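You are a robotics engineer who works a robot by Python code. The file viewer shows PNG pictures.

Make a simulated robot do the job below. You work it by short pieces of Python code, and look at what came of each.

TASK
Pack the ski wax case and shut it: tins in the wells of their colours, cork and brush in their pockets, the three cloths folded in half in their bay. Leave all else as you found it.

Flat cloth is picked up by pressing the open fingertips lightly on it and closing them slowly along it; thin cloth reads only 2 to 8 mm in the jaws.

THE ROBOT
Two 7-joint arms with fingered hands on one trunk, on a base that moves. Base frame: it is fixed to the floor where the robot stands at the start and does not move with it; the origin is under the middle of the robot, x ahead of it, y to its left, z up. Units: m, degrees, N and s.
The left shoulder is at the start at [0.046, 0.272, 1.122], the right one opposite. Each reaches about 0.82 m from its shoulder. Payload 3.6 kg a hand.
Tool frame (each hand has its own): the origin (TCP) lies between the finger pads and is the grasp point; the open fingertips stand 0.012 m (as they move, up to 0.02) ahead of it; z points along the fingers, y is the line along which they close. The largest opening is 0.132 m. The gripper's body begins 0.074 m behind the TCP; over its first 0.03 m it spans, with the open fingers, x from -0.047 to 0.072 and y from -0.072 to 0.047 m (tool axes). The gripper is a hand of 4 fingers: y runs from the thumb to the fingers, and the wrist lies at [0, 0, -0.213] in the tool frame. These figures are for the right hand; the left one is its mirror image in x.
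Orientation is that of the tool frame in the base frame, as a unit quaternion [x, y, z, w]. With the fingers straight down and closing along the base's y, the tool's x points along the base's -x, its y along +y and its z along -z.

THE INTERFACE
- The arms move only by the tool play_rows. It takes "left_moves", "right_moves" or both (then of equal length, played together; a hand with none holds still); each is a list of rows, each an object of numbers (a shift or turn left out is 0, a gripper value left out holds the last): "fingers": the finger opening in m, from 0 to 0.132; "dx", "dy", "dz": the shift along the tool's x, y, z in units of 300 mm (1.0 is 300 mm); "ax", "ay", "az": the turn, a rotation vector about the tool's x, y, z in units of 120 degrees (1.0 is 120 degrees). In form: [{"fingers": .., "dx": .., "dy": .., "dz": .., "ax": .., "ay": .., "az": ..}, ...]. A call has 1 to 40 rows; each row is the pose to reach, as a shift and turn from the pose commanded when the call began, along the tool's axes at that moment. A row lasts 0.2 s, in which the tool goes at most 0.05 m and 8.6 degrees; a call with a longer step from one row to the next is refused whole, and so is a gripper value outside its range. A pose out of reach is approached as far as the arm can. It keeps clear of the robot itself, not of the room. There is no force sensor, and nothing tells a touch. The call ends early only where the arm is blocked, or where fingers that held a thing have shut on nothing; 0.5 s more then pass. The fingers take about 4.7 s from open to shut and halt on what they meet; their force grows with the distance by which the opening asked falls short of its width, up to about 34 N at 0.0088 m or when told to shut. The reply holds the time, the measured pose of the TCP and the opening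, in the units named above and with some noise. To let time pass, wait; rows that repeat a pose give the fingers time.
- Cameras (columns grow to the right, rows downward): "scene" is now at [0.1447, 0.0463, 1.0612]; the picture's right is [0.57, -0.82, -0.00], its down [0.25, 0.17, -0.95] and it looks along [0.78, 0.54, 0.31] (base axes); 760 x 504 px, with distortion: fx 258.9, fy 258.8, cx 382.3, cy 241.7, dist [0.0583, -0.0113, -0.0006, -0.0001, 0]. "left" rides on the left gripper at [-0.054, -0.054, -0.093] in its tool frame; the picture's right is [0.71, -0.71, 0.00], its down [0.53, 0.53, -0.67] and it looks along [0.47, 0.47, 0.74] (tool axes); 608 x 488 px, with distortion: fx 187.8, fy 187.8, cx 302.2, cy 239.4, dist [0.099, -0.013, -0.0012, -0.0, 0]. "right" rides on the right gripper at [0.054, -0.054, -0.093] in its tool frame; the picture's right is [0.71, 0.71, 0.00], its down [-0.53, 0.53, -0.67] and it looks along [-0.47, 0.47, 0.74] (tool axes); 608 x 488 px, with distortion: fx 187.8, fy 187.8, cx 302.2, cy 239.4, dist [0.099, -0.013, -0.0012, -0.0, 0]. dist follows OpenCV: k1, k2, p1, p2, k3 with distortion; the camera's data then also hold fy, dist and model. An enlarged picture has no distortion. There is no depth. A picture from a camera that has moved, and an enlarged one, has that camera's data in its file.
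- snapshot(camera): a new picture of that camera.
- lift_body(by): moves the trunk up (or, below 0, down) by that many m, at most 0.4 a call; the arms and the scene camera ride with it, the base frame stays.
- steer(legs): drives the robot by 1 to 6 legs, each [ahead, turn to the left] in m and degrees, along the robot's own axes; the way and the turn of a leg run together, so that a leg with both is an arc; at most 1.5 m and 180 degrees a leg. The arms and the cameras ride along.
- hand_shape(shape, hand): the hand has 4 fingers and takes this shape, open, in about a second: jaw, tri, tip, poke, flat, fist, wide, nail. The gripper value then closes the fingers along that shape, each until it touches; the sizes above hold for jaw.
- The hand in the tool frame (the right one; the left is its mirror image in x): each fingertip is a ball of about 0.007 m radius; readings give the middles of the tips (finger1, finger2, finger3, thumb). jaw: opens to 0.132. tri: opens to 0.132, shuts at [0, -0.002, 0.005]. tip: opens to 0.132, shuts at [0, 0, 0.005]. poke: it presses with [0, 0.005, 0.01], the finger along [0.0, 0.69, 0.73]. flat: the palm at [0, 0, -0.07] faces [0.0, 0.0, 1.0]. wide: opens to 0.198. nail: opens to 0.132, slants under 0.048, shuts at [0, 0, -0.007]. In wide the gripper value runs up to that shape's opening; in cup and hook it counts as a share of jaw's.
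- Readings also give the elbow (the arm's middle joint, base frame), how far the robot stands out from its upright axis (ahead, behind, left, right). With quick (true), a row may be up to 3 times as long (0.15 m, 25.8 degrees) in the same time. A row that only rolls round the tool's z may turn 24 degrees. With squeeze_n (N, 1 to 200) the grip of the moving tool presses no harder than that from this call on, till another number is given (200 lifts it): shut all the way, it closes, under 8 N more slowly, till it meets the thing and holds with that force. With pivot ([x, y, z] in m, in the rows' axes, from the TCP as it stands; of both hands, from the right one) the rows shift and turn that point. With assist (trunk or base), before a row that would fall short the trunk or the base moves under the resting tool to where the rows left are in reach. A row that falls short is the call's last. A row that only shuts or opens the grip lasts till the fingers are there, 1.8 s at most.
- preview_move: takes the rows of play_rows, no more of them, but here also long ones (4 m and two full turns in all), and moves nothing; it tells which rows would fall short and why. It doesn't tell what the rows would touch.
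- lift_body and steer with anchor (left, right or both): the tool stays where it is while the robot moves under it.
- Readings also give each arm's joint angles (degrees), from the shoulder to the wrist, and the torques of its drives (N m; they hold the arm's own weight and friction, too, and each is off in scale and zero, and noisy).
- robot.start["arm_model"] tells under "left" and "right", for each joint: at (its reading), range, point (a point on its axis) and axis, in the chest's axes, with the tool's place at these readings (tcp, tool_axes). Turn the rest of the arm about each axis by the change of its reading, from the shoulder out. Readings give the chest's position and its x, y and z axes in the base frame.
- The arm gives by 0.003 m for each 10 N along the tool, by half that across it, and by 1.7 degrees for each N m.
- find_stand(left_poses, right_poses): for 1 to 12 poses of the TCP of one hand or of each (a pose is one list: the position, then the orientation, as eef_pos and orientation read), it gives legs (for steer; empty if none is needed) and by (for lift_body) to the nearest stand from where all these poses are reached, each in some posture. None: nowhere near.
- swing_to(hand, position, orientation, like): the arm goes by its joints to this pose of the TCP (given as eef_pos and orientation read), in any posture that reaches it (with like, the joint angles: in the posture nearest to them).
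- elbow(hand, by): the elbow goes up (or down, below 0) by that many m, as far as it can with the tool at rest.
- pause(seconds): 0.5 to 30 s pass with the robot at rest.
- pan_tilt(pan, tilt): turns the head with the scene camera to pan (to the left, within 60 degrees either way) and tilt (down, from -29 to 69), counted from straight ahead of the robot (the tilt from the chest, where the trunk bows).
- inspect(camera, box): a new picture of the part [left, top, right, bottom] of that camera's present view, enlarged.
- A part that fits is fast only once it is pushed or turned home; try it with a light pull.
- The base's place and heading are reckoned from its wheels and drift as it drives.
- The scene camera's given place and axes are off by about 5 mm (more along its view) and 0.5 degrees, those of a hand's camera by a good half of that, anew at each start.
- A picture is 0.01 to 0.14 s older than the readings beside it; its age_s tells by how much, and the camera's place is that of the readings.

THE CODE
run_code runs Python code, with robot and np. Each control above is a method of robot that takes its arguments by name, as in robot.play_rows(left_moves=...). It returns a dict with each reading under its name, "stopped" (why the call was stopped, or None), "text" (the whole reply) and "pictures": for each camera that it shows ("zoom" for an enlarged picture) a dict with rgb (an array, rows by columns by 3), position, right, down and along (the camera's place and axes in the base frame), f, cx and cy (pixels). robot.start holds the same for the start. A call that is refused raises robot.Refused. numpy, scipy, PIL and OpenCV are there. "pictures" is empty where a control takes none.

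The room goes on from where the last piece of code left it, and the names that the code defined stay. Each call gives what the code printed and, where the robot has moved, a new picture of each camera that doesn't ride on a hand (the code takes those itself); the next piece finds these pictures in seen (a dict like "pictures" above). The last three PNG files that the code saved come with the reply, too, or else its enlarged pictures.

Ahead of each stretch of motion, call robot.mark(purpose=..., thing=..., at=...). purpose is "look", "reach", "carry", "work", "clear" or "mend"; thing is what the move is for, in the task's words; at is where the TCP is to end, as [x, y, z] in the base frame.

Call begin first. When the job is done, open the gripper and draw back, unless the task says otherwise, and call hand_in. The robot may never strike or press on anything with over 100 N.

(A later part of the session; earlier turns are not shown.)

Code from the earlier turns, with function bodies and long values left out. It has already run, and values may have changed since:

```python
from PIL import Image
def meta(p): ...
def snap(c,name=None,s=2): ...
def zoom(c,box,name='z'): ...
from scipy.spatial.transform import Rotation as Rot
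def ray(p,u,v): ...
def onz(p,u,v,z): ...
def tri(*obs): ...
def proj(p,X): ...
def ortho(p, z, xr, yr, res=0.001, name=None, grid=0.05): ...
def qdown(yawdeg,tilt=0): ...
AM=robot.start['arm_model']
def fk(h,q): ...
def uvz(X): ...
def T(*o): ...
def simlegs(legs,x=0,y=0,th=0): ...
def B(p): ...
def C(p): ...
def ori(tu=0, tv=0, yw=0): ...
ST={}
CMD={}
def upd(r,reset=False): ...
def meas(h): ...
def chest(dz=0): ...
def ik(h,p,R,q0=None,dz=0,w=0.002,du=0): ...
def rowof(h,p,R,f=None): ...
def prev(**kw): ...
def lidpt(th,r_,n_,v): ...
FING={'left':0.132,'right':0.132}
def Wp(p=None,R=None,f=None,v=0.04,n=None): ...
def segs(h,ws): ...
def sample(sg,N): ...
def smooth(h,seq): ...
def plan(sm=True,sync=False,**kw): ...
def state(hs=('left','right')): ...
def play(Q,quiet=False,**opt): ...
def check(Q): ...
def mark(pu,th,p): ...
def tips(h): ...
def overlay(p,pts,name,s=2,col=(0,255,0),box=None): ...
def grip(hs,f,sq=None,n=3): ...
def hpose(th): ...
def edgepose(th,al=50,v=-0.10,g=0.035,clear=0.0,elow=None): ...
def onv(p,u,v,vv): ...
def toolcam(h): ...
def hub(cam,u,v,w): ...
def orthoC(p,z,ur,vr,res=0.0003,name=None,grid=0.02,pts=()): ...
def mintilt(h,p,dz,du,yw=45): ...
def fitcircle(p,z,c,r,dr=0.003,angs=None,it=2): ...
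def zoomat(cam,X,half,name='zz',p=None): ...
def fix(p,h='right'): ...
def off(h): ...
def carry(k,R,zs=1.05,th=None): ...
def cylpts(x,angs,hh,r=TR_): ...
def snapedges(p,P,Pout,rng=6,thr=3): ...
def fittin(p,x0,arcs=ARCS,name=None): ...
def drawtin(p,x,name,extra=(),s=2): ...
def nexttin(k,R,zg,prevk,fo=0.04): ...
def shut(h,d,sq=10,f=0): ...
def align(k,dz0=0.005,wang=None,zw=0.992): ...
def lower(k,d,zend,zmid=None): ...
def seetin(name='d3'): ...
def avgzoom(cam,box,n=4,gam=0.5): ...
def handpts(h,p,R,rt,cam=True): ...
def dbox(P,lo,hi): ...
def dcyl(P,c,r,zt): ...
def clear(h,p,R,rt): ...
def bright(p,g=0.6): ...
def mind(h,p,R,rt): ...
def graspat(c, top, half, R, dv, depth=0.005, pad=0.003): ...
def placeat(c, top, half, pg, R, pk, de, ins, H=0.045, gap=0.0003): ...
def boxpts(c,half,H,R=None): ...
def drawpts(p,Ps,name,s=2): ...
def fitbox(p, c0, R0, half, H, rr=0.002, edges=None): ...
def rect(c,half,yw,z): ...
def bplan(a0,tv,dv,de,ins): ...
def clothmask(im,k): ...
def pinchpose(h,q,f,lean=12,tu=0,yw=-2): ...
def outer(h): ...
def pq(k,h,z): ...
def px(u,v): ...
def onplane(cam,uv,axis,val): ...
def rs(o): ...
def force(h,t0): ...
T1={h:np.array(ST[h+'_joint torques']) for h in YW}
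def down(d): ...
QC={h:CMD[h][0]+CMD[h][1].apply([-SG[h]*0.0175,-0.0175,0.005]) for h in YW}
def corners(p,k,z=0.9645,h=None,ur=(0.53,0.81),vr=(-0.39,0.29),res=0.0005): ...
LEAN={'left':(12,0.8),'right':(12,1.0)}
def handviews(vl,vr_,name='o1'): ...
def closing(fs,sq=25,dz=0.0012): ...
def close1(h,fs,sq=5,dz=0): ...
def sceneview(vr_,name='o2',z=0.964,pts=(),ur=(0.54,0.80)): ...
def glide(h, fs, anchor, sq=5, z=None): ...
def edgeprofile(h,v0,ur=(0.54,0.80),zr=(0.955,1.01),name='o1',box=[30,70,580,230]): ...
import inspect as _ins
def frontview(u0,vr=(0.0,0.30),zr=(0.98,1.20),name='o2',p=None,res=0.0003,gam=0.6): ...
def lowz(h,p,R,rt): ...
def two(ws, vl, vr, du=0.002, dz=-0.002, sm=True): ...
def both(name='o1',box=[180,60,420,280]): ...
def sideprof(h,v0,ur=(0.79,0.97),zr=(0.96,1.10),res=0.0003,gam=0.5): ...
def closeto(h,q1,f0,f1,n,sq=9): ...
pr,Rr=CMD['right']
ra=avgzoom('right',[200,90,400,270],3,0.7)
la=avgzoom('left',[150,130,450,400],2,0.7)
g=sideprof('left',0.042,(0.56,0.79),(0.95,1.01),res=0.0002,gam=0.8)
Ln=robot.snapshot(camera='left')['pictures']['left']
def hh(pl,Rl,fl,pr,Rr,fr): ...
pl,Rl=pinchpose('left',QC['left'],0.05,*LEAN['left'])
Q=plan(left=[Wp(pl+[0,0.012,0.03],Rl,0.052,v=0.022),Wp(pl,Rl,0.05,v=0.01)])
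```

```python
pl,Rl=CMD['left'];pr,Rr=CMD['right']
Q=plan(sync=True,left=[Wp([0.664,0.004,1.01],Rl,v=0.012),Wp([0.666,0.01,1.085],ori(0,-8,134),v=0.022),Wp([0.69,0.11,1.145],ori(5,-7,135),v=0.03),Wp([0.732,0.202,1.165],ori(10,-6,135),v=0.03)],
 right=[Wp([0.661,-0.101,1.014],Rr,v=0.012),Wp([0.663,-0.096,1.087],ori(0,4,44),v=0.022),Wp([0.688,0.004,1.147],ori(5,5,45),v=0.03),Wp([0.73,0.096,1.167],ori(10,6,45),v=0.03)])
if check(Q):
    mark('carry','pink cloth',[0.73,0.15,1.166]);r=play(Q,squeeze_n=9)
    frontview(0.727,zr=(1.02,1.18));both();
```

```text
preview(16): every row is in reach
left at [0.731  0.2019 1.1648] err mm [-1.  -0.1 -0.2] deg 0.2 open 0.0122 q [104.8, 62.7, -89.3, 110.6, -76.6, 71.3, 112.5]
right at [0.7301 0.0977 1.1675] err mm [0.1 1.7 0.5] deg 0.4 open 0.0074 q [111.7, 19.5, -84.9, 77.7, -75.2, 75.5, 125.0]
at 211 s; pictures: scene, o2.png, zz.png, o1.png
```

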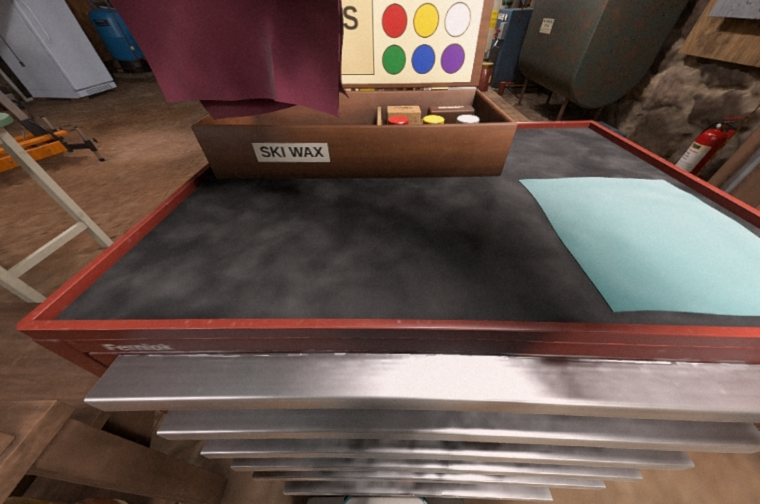

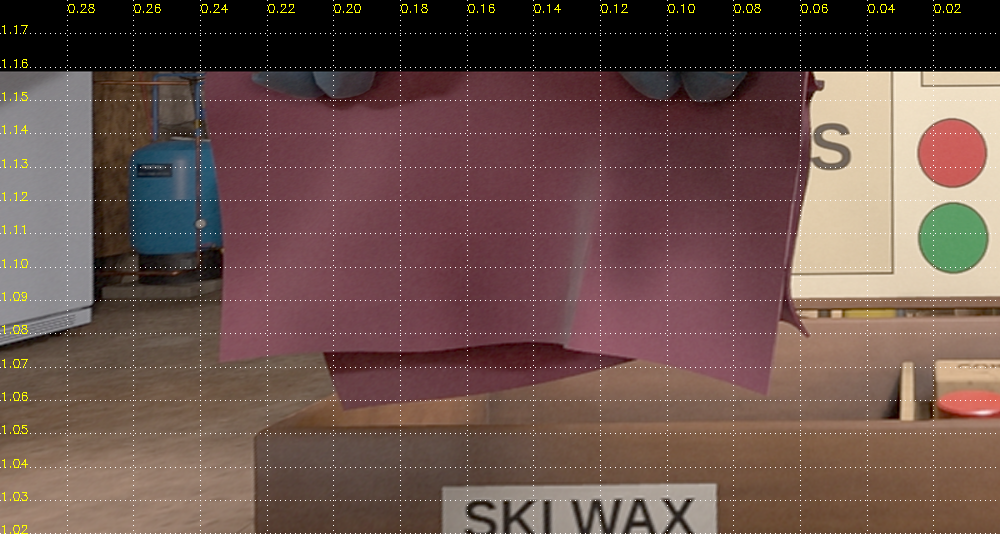

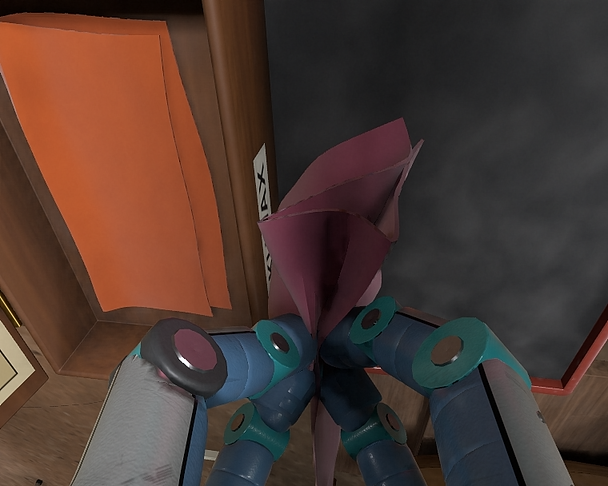

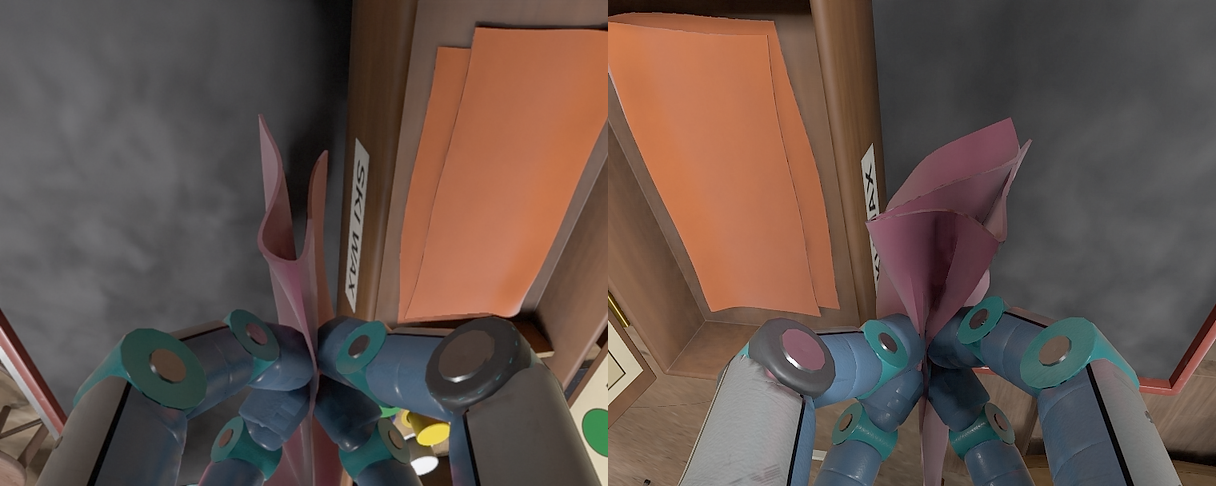

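```python
def tiltpair(pl,th,sep=0.106,tu=0):
    Rx=Rot.from_rotvec(np.radians([th,0,0]));pl=np.array(pl,float)
    return (pl,Rx*ori(tu,-6,135)),(pl+[-0.002,0,0.002]+Rx.apply([0,-sep,0]),Rx*ori(tu,6,45))
for pl in ([0.70,0.2,1.17],[0.68,0.24,1.17]):
  for th in (30,40,50):
    (a,Ra),(b,Rb)=tiltpair(pl,th);print(pl,th,np.round(b,3),ik('left',a,Ra),ik('right',b,Rb),hh(a,Ra,0.004,b,Rb,0.05),clear('right',b,Rb,0.035),lowz('right',b,Rb,0.035))
print(AM['left']['range'],AM['right']['range'])
```

```text
[0.7, 0.2, 1.17] 30 [0.698 0.108 1.119] (array([115.,  43., -99., 100., -70.,  95., 117.]), np.float64(0.0), np.float64(0.0)) (array([ 92.,  32., -78.,  96., -79.,  49., 124.]), np.float64(0.0), np.float64(0.0)) 23.0 {} 1.0934
[0.7, 0.2, 1.17] 40 [0.698 0.119 1.104] (array([ 116.,   37., -101.,   97.,  -71.,  101.,  118.]), np.float64(0.0), np.float64(0.0)) (array([ 84.,  33., -77.,  98., -82.,  40., 122.]), np.float64(0.0), np.float64(0.0)) 22.7 {} 1.0756
[0.7, 0.2, 1.17] 50 [0.698 0.132 1.091] (array([ 117.,   30., -106.,   93.,  -71.,  106.,  119.]), np.float64(0.0), np.float64(0.0)) (array([ 77.,  32., -75.,  98., -83.,  31., 116.]), np.float64(0.0), np.float64(0.0)) 22.4 {} 1.0555
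[0.68, 0.24, 1.17] 30 [0.678 0.148 1.119] (array([114.,  51., -98., 109., -72.,  95., 118.]), np.float64(0.0), np.float64(0.0)) (array([ 94.,  26., -79.,  94., -82.,  48., 130.]), np.float64(0.0), np.float64(0.0)) 23.0 {} 1.0934
[0.68, 0.24, 1.17] 40 [0.678 0.159 1.104] (array([ 115.,   45., -101.,  106.,  -73.,  101.,  120.]), np.float64(0.0), np.float64(0.0)) (array([ 87.,  27., -78.,  96., -87.,  38., 130.]), np.float64(0.0), np.float64(0.0)) 22.7 {} 1.0756
[0.68, 0.24, 1.17] 50 [0.678 0.172 1.091] (array([ 118.,   38., -107.,  103.,  -72.,  105.,  122.]), np.float64(0.0), np.float64(0.0)) (array([ 79.,  26., -77.,  97., -91.,  29., 126.]), np.float64(0.0), np.float64(0.0)) 22.4 {} 1.0555
[[-66.0, 170.0], [-23.0, 147.0], [-147.0, 147.0], [2.0, 144.0], [-164.0, 164.0], [-115.0, 115.0], [-172.0, 172.0]] [[-66.0, 170.0], [-23.0, 147.0], [-147.0, 147.0], [2.0, 144.0], [-164.0, 164.0], [-115.0, 115.0], [-172.0, 172.0]]
at 211 s; pictures: none, as the robot has not moved
```

```python
def tiltplan(p0,p1,th0,th1,tu0,tu1,n,sep=0.106,sep1=None):
    L=[];Rr=[]
    for i in range(1,n+1):
        s=i/n;s=s*s*(3-2*s);a,b=tiltpair(np.array(p0)*(1-s)+np.array(p1)*s,th0+(th1-th0)*s,sep if sep1 is None else sep+(sep1-sep)*s,tu0+(tu1-tu0)*s)
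        L.append((*a,FING['left']));Rr.append((*b,FING['right']))
    return dict(left=L,right=Rr)
Q=tiltplan([0.732,0.202,1.165],[0.69,0.202,1.172],0,45,10,0,11)
if check(Q):
    mark('mend','pink cloth',Q['right'][-1][0]);r=play(Q,squeeze_n=9)
    frontview(0.687,(0.02,0.32),zr=(0.97,1.18));both(box=[150,40,450,330]);
```

```text
preview(11): every row is in reach
left at [0.6901 0.2019 1.1711] err mm [ 0.1 -0.1 -0.9] deg 0.2 open 0.012 q [120.0, 33.6, -106.8, 97.7, -68.3, 100.6, 119.5]
right at [0.6875 0.1283 1.1   ] err mm [-0.5  1.3  1. ] deg 0.5 open 0.0074 q [83.2, 32.9, -78.8, 100.2, -83.4, 33.0, 122.8]
at 215 s; pictures: scene, o2.png, zz.png, o1.png
```

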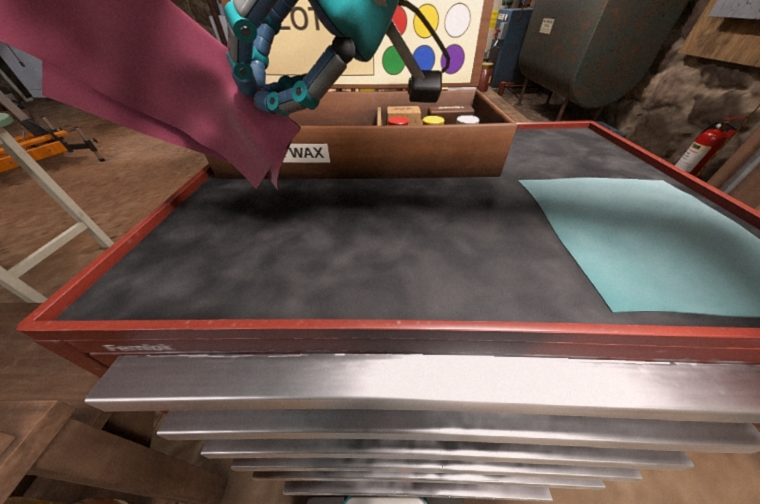

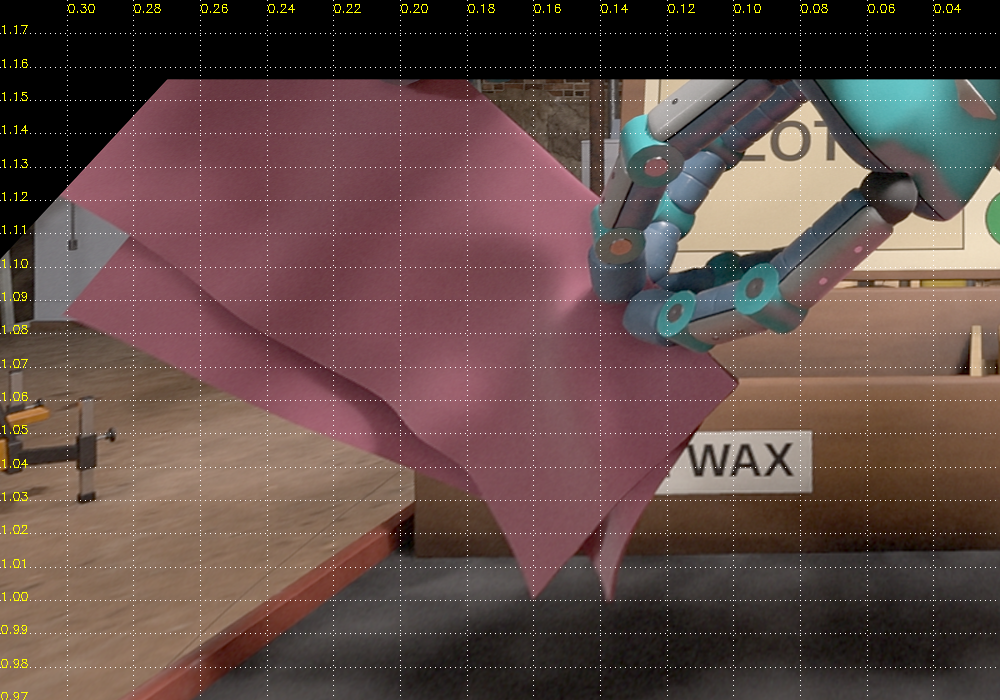

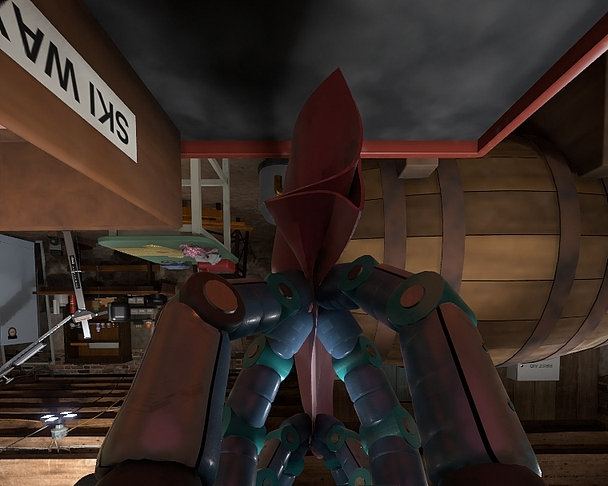

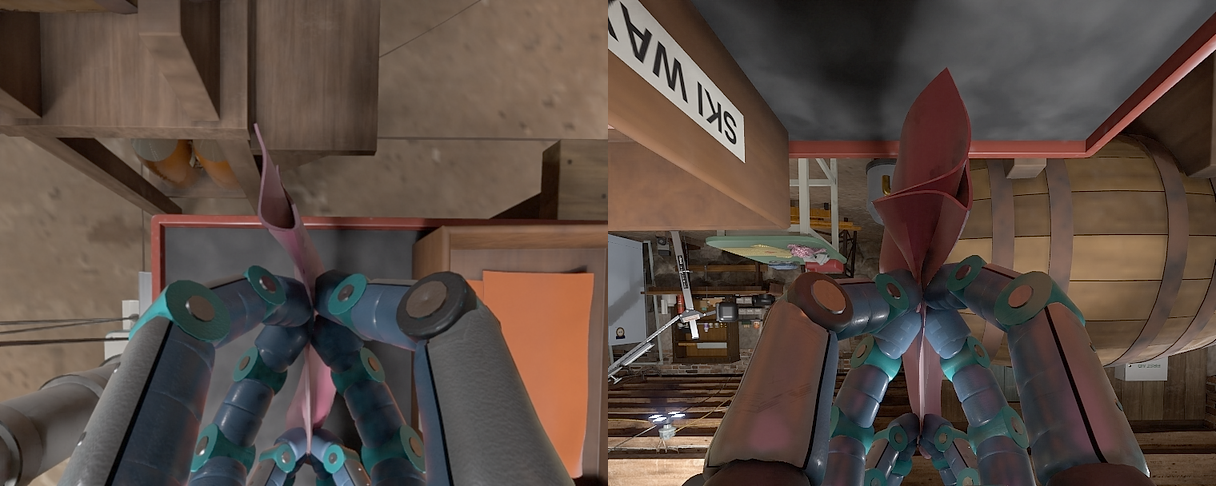

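```python
mark('mend','pink cloth',CMD['right'][0])
r=play({'right':[(*CMD['right'],f) for f in np.linspace(0.014,0.055,8)]})
frontview(0.687,(0.02,0.32),zr=(0.97,1.18));both(box=[150,40,450,330]);print(ST['left_opening'])
```

```text
right at [0.6879 0.1276 1.0991] err mm [-0.1  0.5  0.1] deg 0.5 open 0.0541 q [83.1, 33.0, -78.9, 100.2, -83.4, 33.0, 122.8]
0.0118
at 218 s; pictures: scene, o2.png, zz.png, o1.png
```

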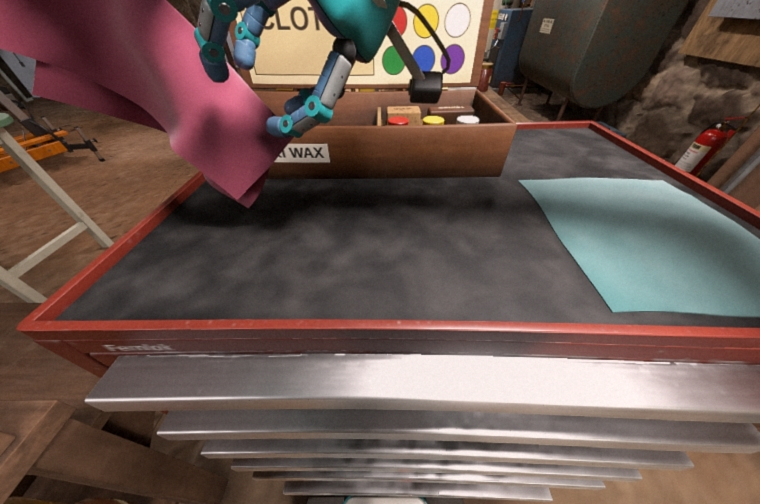

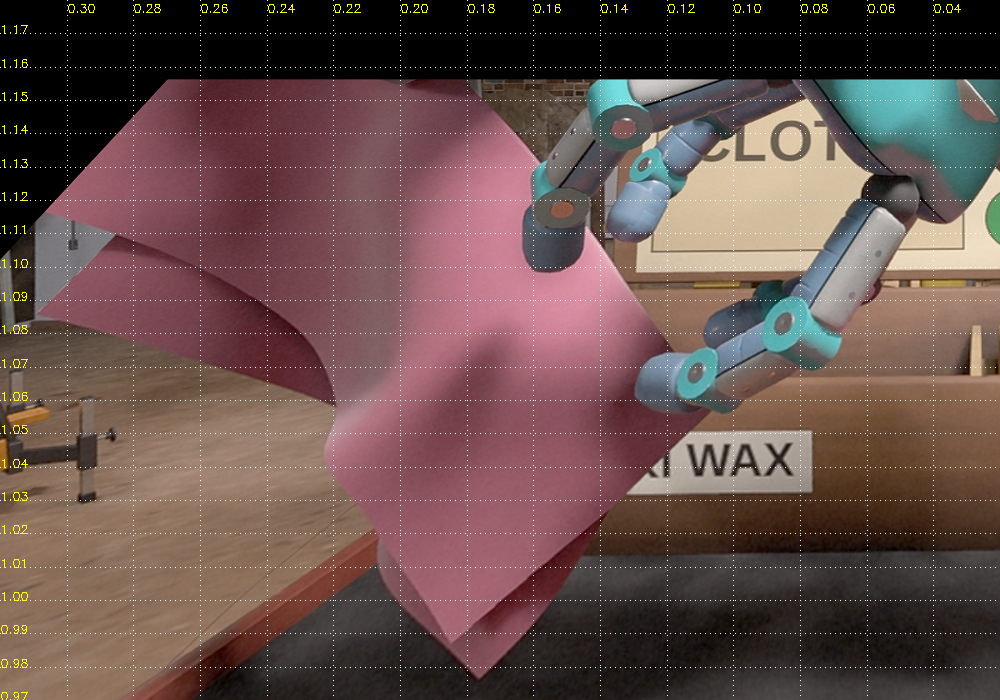

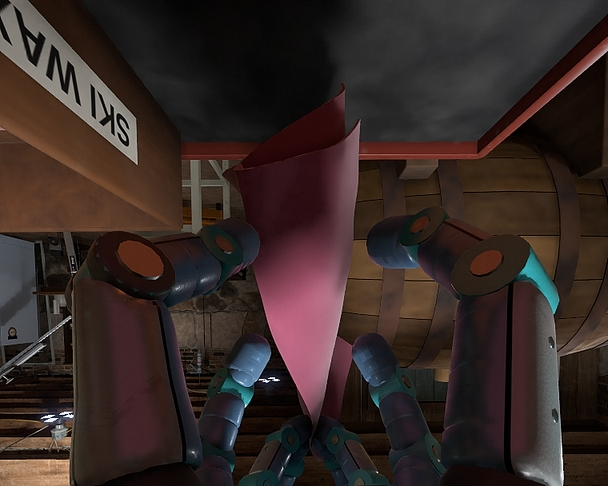

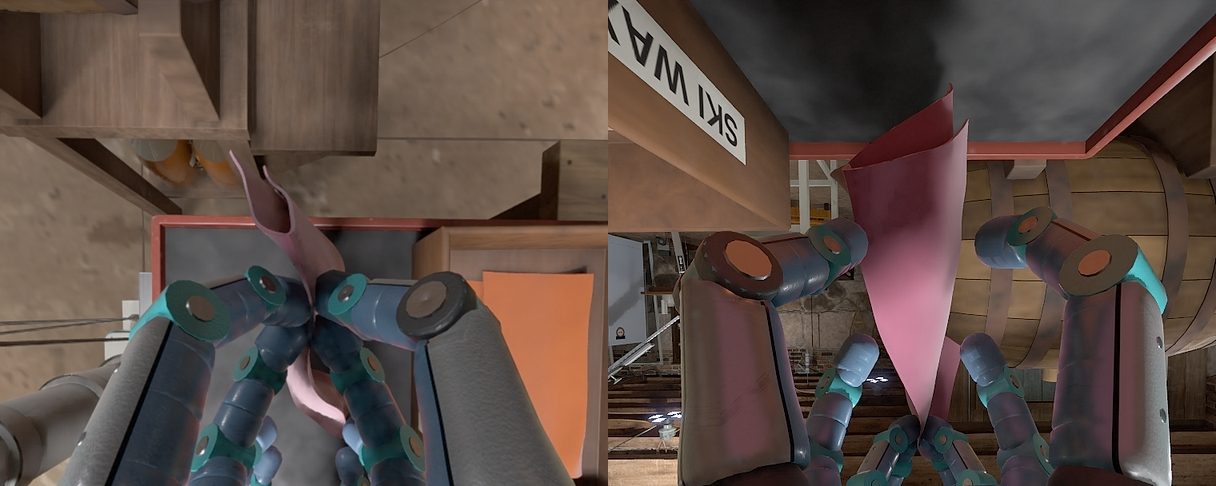

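```python
S=avgzoom('scene',[140,0,330,215],3,0.6);Rz=fix(avgzoom('right',[210,70,390,310],3,0.6))
print(S['rgb'].shape,Rz['rgb'].shape)
Image.fromarray(S['rgb']).resize((S['rgb'].shape[1]*2,S['rgb'].shape[0]*2)).save('o1.png');Image.fromarray(Rz['rgb']).resize((Rz['rgb'].shape[1]*2,Rz['rgb'].shape[0]*2)).save('o2.png')
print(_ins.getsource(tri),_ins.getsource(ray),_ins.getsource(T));print(np.round(tips('right'),4).tolist(),np.round(tips('left'),4).tolist())
```

```text
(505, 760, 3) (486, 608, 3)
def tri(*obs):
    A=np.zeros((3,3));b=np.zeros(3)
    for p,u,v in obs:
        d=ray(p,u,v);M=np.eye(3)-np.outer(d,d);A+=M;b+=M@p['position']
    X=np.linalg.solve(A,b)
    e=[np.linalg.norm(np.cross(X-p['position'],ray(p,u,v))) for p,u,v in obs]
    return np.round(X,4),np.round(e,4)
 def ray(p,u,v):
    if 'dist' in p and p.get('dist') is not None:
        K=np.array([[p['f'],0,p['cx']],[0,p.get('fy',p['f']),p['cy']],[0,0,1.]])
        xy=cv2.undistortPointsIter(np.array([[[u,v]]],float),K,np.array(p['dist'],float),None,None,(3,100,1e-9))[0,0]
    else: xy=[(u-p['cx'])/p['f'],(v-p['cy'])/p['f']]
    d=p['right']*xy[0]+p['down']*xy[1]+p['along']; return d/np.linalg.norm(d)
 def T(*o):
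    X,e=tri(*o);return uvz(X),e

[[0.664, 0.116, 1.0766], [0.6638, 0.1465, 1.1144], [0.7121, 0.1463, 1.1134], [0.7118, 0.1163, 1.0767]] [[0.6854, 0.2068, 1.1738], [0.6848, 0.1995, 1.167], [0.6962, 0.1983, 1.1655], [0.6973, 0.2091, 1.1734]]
at 218 s; pictures: zz.png, o1.png, o2.png
```

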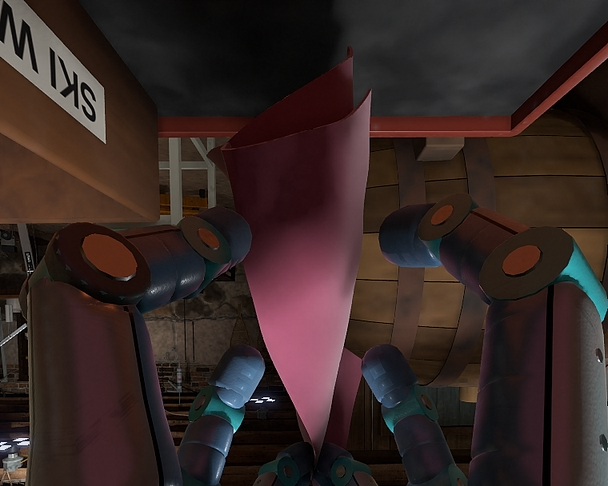

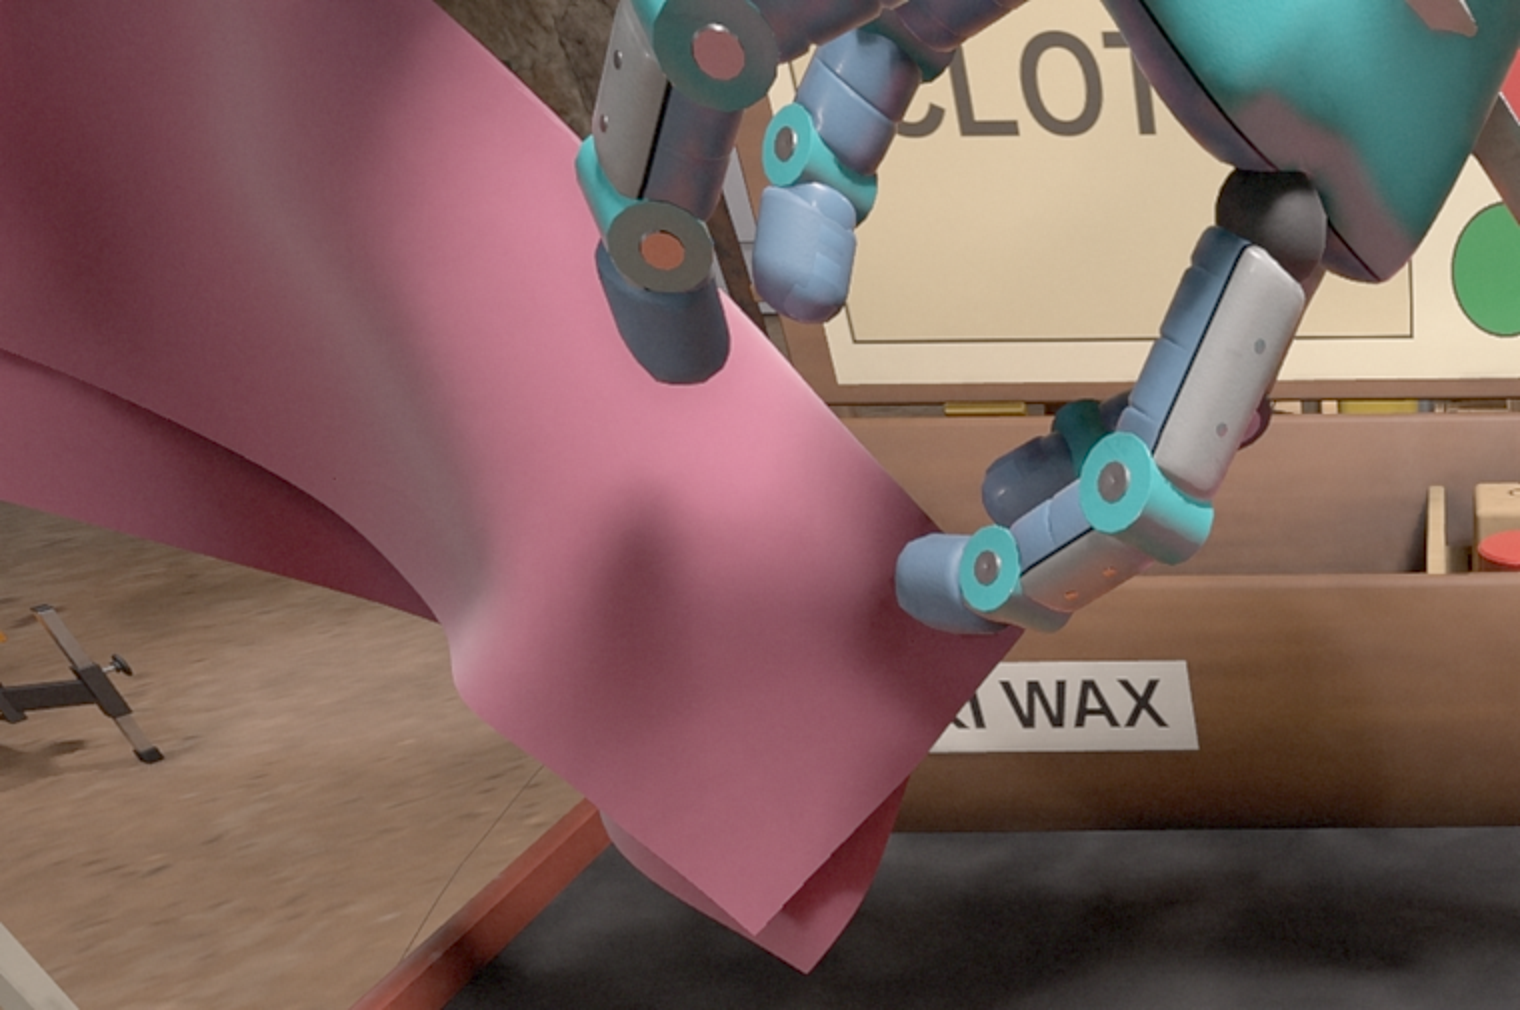

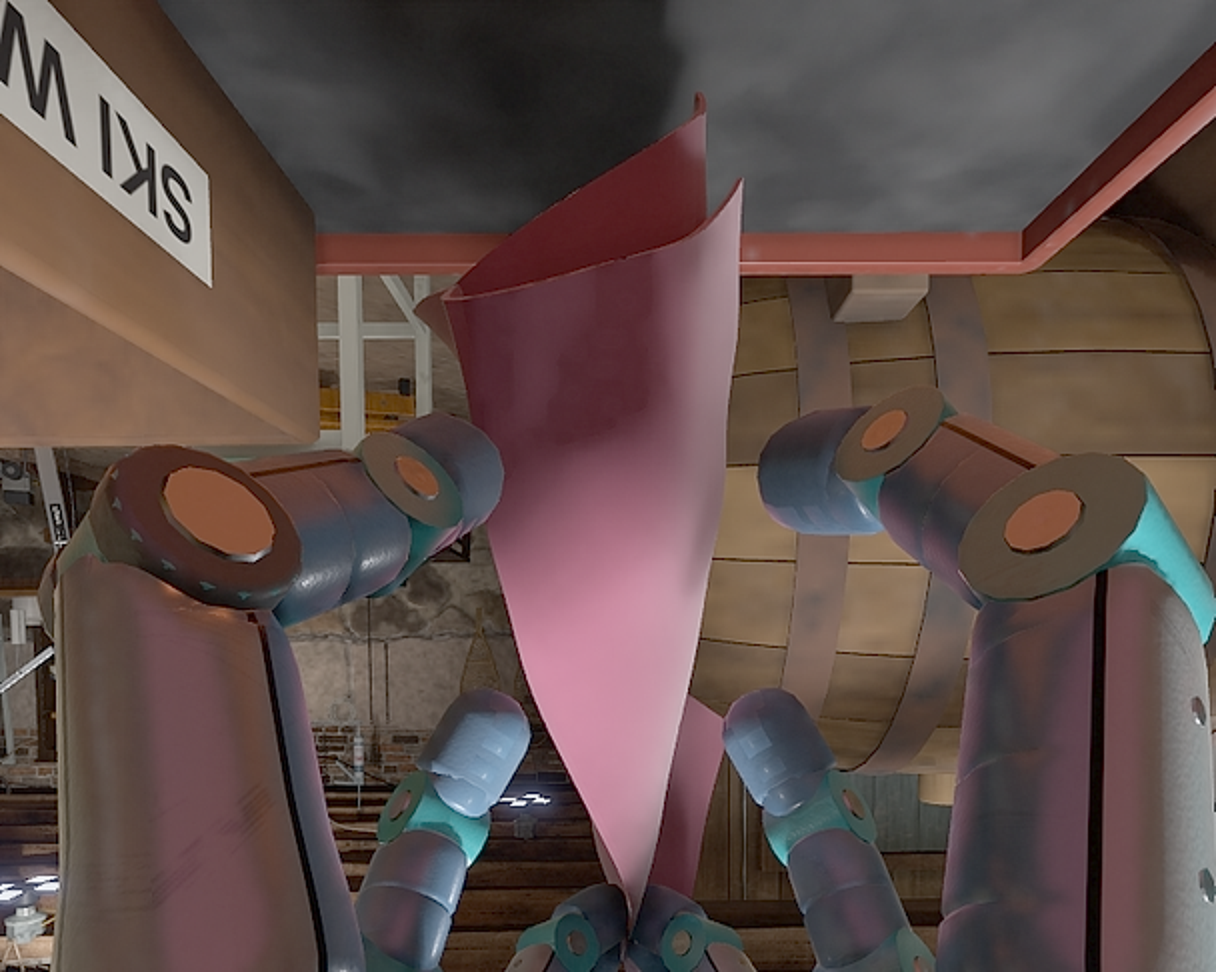

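```python
S2=dict(S);S2['position']=B(C(S['position'])+[0.004,0.0045,0])
def TT(a,b): X,e=tri((S2,a[0]/2,a[1]/2),(Rz,b[0]/2,b[1]/2));return C(X),e
ap=TT((1027,625),(445,296));nc=TT((758,935),(741,180));fc=TT((808,972),(699,95));print(ap,nc,fc)
# ridge: rays of the scene silhouette against the right camera's silhouette
pts=np.array([(445,296),(468,400),(490,530),(530,690),(575,790),(620,885)],float)
for a in [(935,525),(830,400),(725,292),(580,135),(440,5)]:
    best=min(((TT(a,pts[i]*(1-s)+pts[i+1]*s)) for i in range(5) for s in np.linspace(0,1,21)),key=lambda t:t[1].sum());print(np.round(best[0],4),best[1])
```

```text
(array([0.71297422, 0.11822971, 1.0509    ]), array([0.0013, 0.0013])) (array([0.6641183 , 0.17122254, 1.006     ]), array([0.0014, 0.0014])) (array([0.67275714, 0.16951944, 0.9907    ]), array([0.0013, 0.0013]))
[0.7115 0.1312 1.0694] [0.0002 0.0002]
[0.7085 0.1435 1.0923] [0.0001 0.0001]
[0.7057 0.1552 1.1092] [0.0001 0.0001]
[0.6971 0.1657 1.1316] [0.0002 0.0002]
[0.6919 0.1765 1.1465] [0.0002 0.0002]
at 218 s; pictures: none, as the robot has not moved
```

```python
Rg=Rot.from_rotvec(np.radians([57,0,0]))*ori(0,6,45);pg=np.array([0.698,0.1526,1.0767])-Rg.apply([0,0,0.004])
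p0,R0=CMD['right'];print(pg,ik('right',pg,Rg),hh(*CMD['left'],0.004,pg,Rg,0.056),clear('right',pg,Rg,0.035),lowz('right',pg,Rg,0.035))
Q=plan(right=[Wp(p0*0.6+pg*0.4+[0.006,-0.002,-0.002],None,0.058,v=0.008),Wp(pg,Rg,0.058,v=0.008)]) if False else plan(right=[Wp(pg-Rg.apply([0,0,0.018])+[0.002,0,0],Rg,0.06,v=0.008),Wp(pg,Rg,0.06,v=0.008)])
if check(Q):
    mark('mend','pink cloth',pg);r=play(Q)
    frontview(0.695,(0.02,0.32),zr=(0.97,1.18));Rz=avgzoom('right',[210,70,390,310],2,0.6)
```

```text
[0.698      0.14903597 1.07851596] (array([ 72.,  29., -74.,  95., -81.,  25., 109.]), np.float64(0.0), np.float64(0.0)) 34.6 {} 1.0272
preview(7): every row is in reach
right at [0.6975 0.1499 1.0785] err mm [-0.5  0.9 -0. ] deg 0.5 open 0.0594 q [72.4, 29.1, -75.0, 95.1, -80.3, 24.9, 108.8]
at 220 s; pictures: scene, o2.png, zz.png
```

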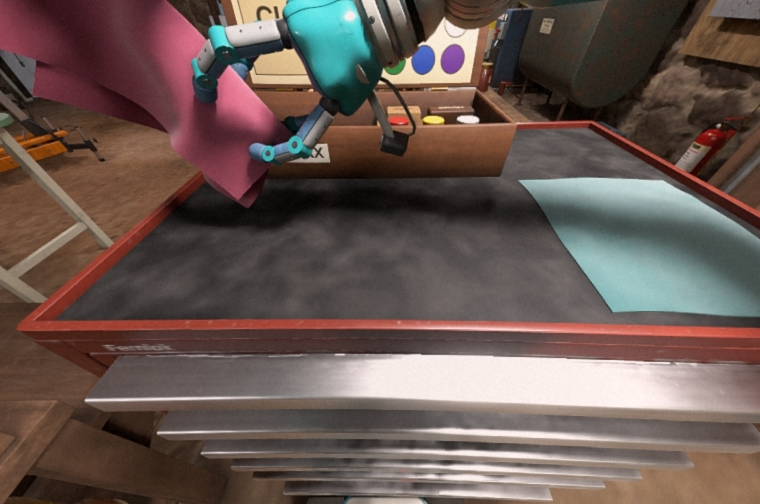

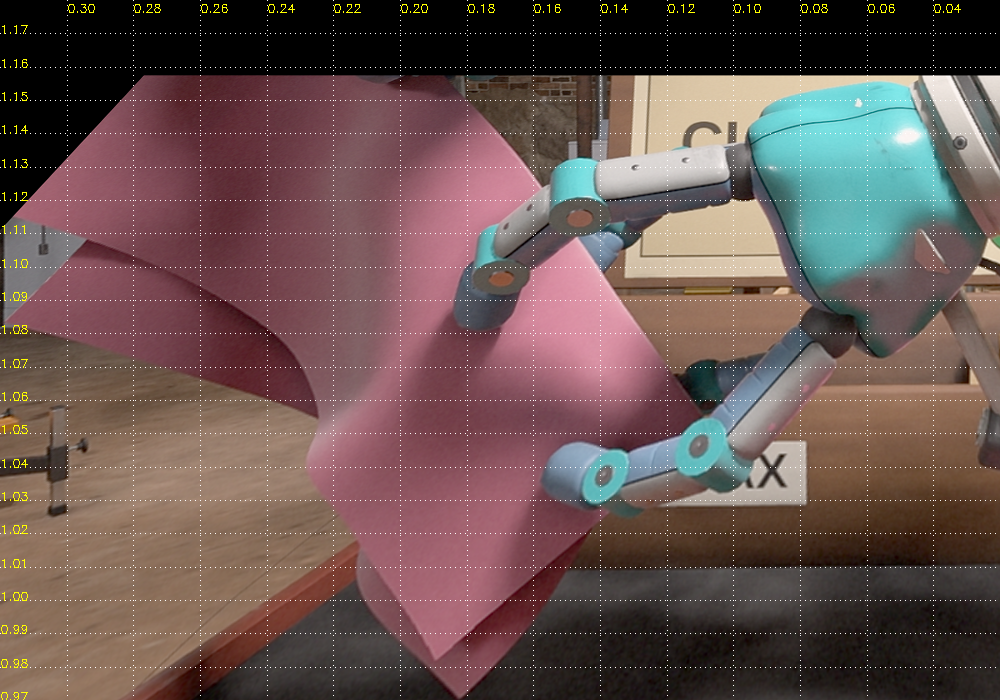

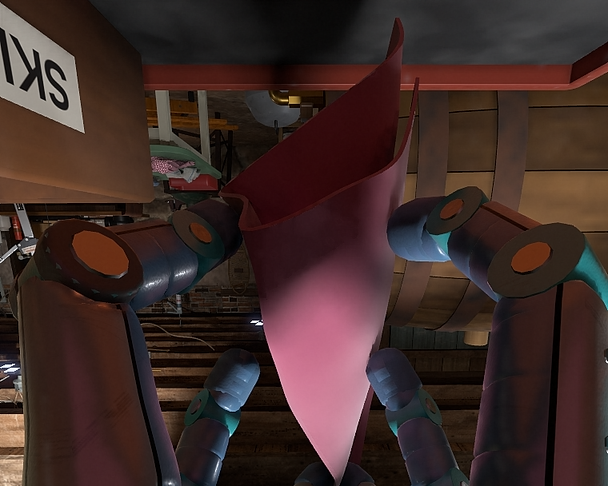

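```python
mark('mend','pink cloth',pg)
r=play({'right':[(pg,Rg,f) for f in np.linspace(0.055,0.0,12)]},squeeze_n=9)
frontview(0.695,(0.02,0.32),zr=(0.97,1.18));Rz=avgzoom('right',[210,70,390,310],2,0.6);print(ST['right_fingertips'])
```

```text
right at [0.6977 0.1496 1.0786] err mm [-0.3  0.5  0.1] deg 0.5 open 0.0166 q [72.4, 29.1, -75.0, 95.1, -80.3, 24.9, 108.9]
[[0.0076, 0.0001, 0.0017], [-0.0005, 0.0098, 0.0033], [-0.0107, -0.0001, 0.003], [-0.0001, -0.0105, 0.003]]
at 223 s; pictures: scene, o2.png, zz.png
```

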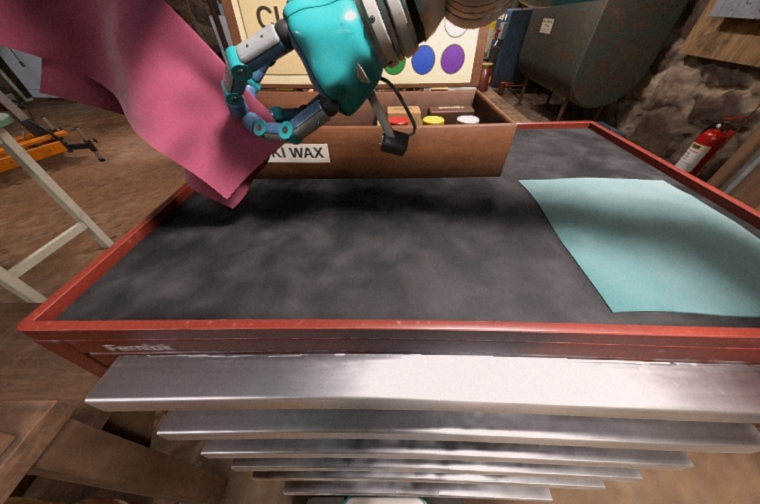

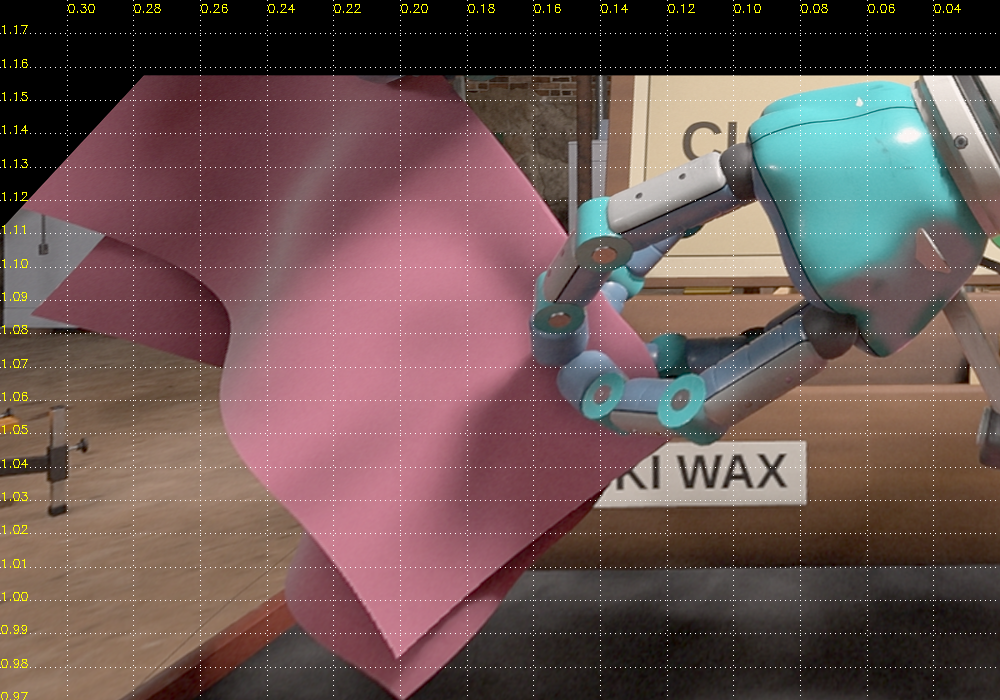

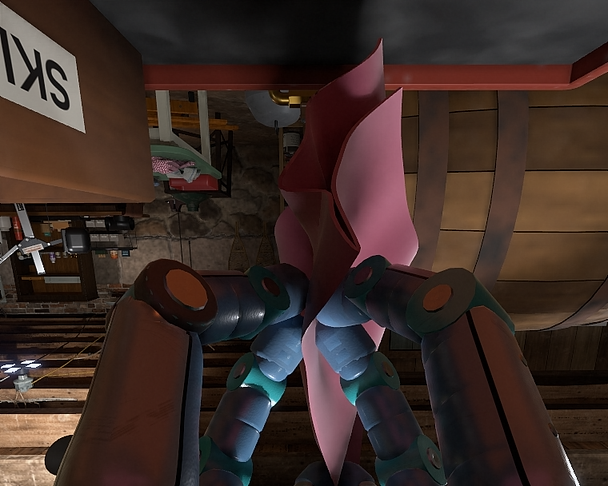

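```python
from scipy.spatial.transform import Slerp
pl0,Rl0=CMD['left'];pr0,Rr0=CMD['right'];dF=np.array([0.002,0.0045,-0.0025])
d0=pr0-(pl0-dF);L0=np.linalg.norm(d0[1:]);a0=np.arctan2(-d0[2],-d0[1]);print(d0,L0,np.degrees(a0))
pl1=np.array([0.732,0.204,1.165]);Rl1=ori(10,-6,135);Rr1=ori(10,6,45)
sl=Slerp([0,1],Rot.concatenate([Rl0,Rl1]));sr=Slerp([0,1],Rot.concatenate([Rr0,Rr1]));Q=dict(left=[],right=[]);n=12
for i in range(1,n+1):
    s=i/n;s=s*s*(3-2*s);a=a0*(1-s);p=pl0*(1-s)+pl1*s
    Q['left'].append((p,sl(s),0.0));Q['right'].append((p-dF+[d0[0]*(1-s),-L0*np.cos(a),-L0*np.sin(a)],sr(s),0.0))
if check(Q):
    mark('carry','pink cloth',[0.73,0.15,1.166]);r=play(Q,squeeze_n=9)
    frontview(0.727,zr=(1.02,1.18));both();
```

```text
[ 0.01       -0.04846403 -0.09598404] 0.10752533364976005 63.209988218167126
preview(12): every row is in reach
left at [0.7316 0.2032 1.1647] err mm [-0.4 -0.8 -0.3] deg 0.1 open 0.0118 q [109.1, 62.7, -95.3, 110.4, -74.4, 67.9, 111.1]
right at [0.7302 0.093  1.1675] err mm [ 0.2  1.  -0. ] deg 0.5 open 0.0163 q [112.1, 20.1, -85.9, 78.4, -74.6, 75.0, 124.9]
at 226 s; pictures: scene, o2.png, zz.png, o1.png
```

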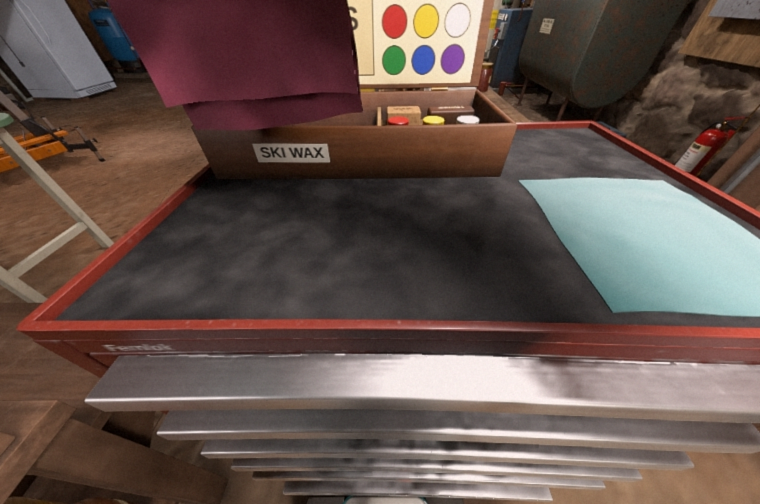

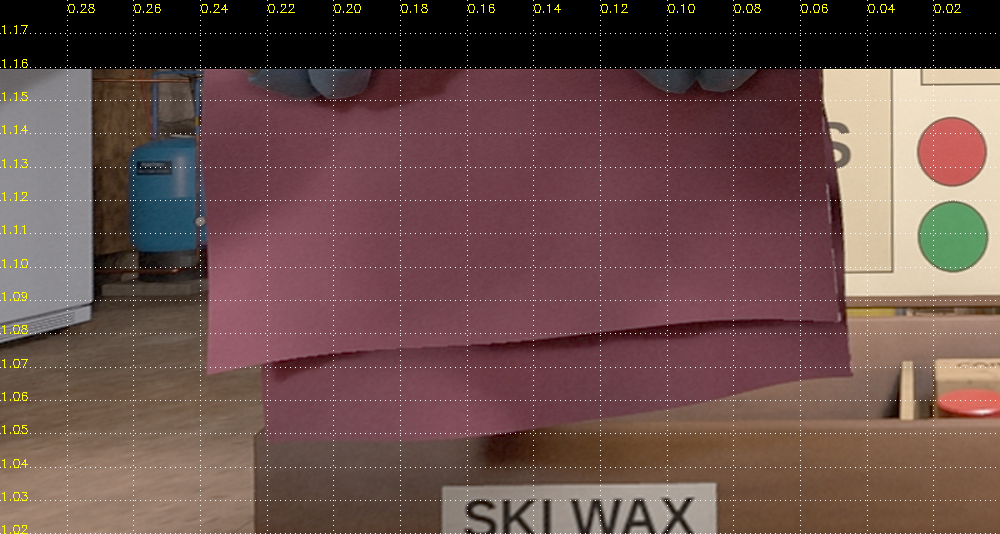

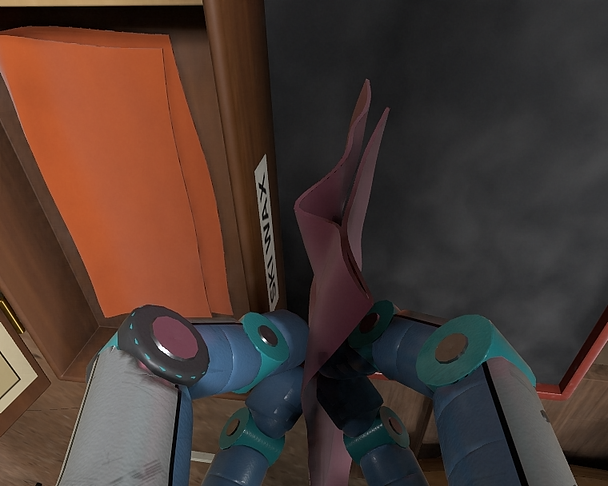

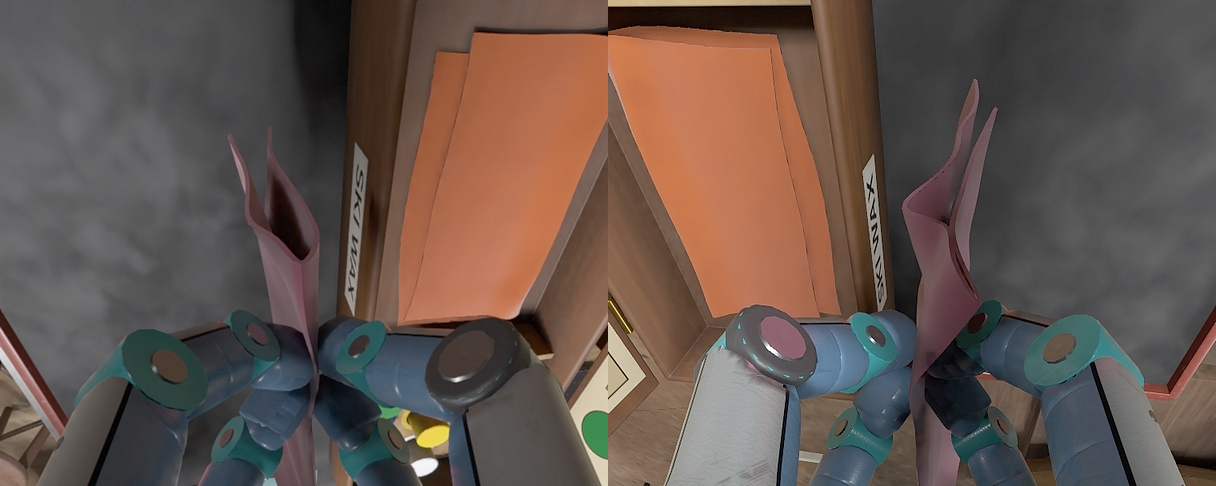

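```python
ws=[(0.826,1.158,13,6,7,0.025),(0.815,1.095,14,6,8,0.018),(0.818,1.084,14,6,8,0.008),(0.844,1.074,16,6,8,0.009),(0.839,1.063,16,6,8,0.007),(0.826,1.055,16,6,8,0.007)]
Q=two(ws,0.2045,0.095,dz=0.007,sm=False)
print([(i,clear(h,q[0],q[1],0.009)) for h in Q for i,q in enumerate(Q[h]) if clear(h,q[0],q[1],0.009)])
if check(Q):
    mark('carry','pink cloth',[0.826,0.15,1.058]);r=play(Q,squeeze_n=9)
    a=sideprof('left',0.24,(0.78,0.90),(0.96,1.08),res=0.0002);b=sideprof('right',0.054,(0.78,0.90),(0.96,1.08),res=0.0002)
    Image.fromarray(np.hstack([a,b])).save('o2.png');both();
```

```text
[]
preview(16): every row is in reach
left at [0.8282 0.2039 1.0623] err mm [ 0.2 -0.6  0.3] deg 0.3 open 0.0118 q [97.8, 51.2, -100.5, 93.1, -86.8, 55.5, 106.7]
right at [0.8266 0.0958 1.0548] err mm [ 0.6  0.8 -0.2] deg 0.4 open 0.0163 q [100.2, 10.8, -92.9, 59.0, -84.4, 62.7, 113.9]
at 231 s; pictures: scene, o2.png, zz.png, o1.png
```

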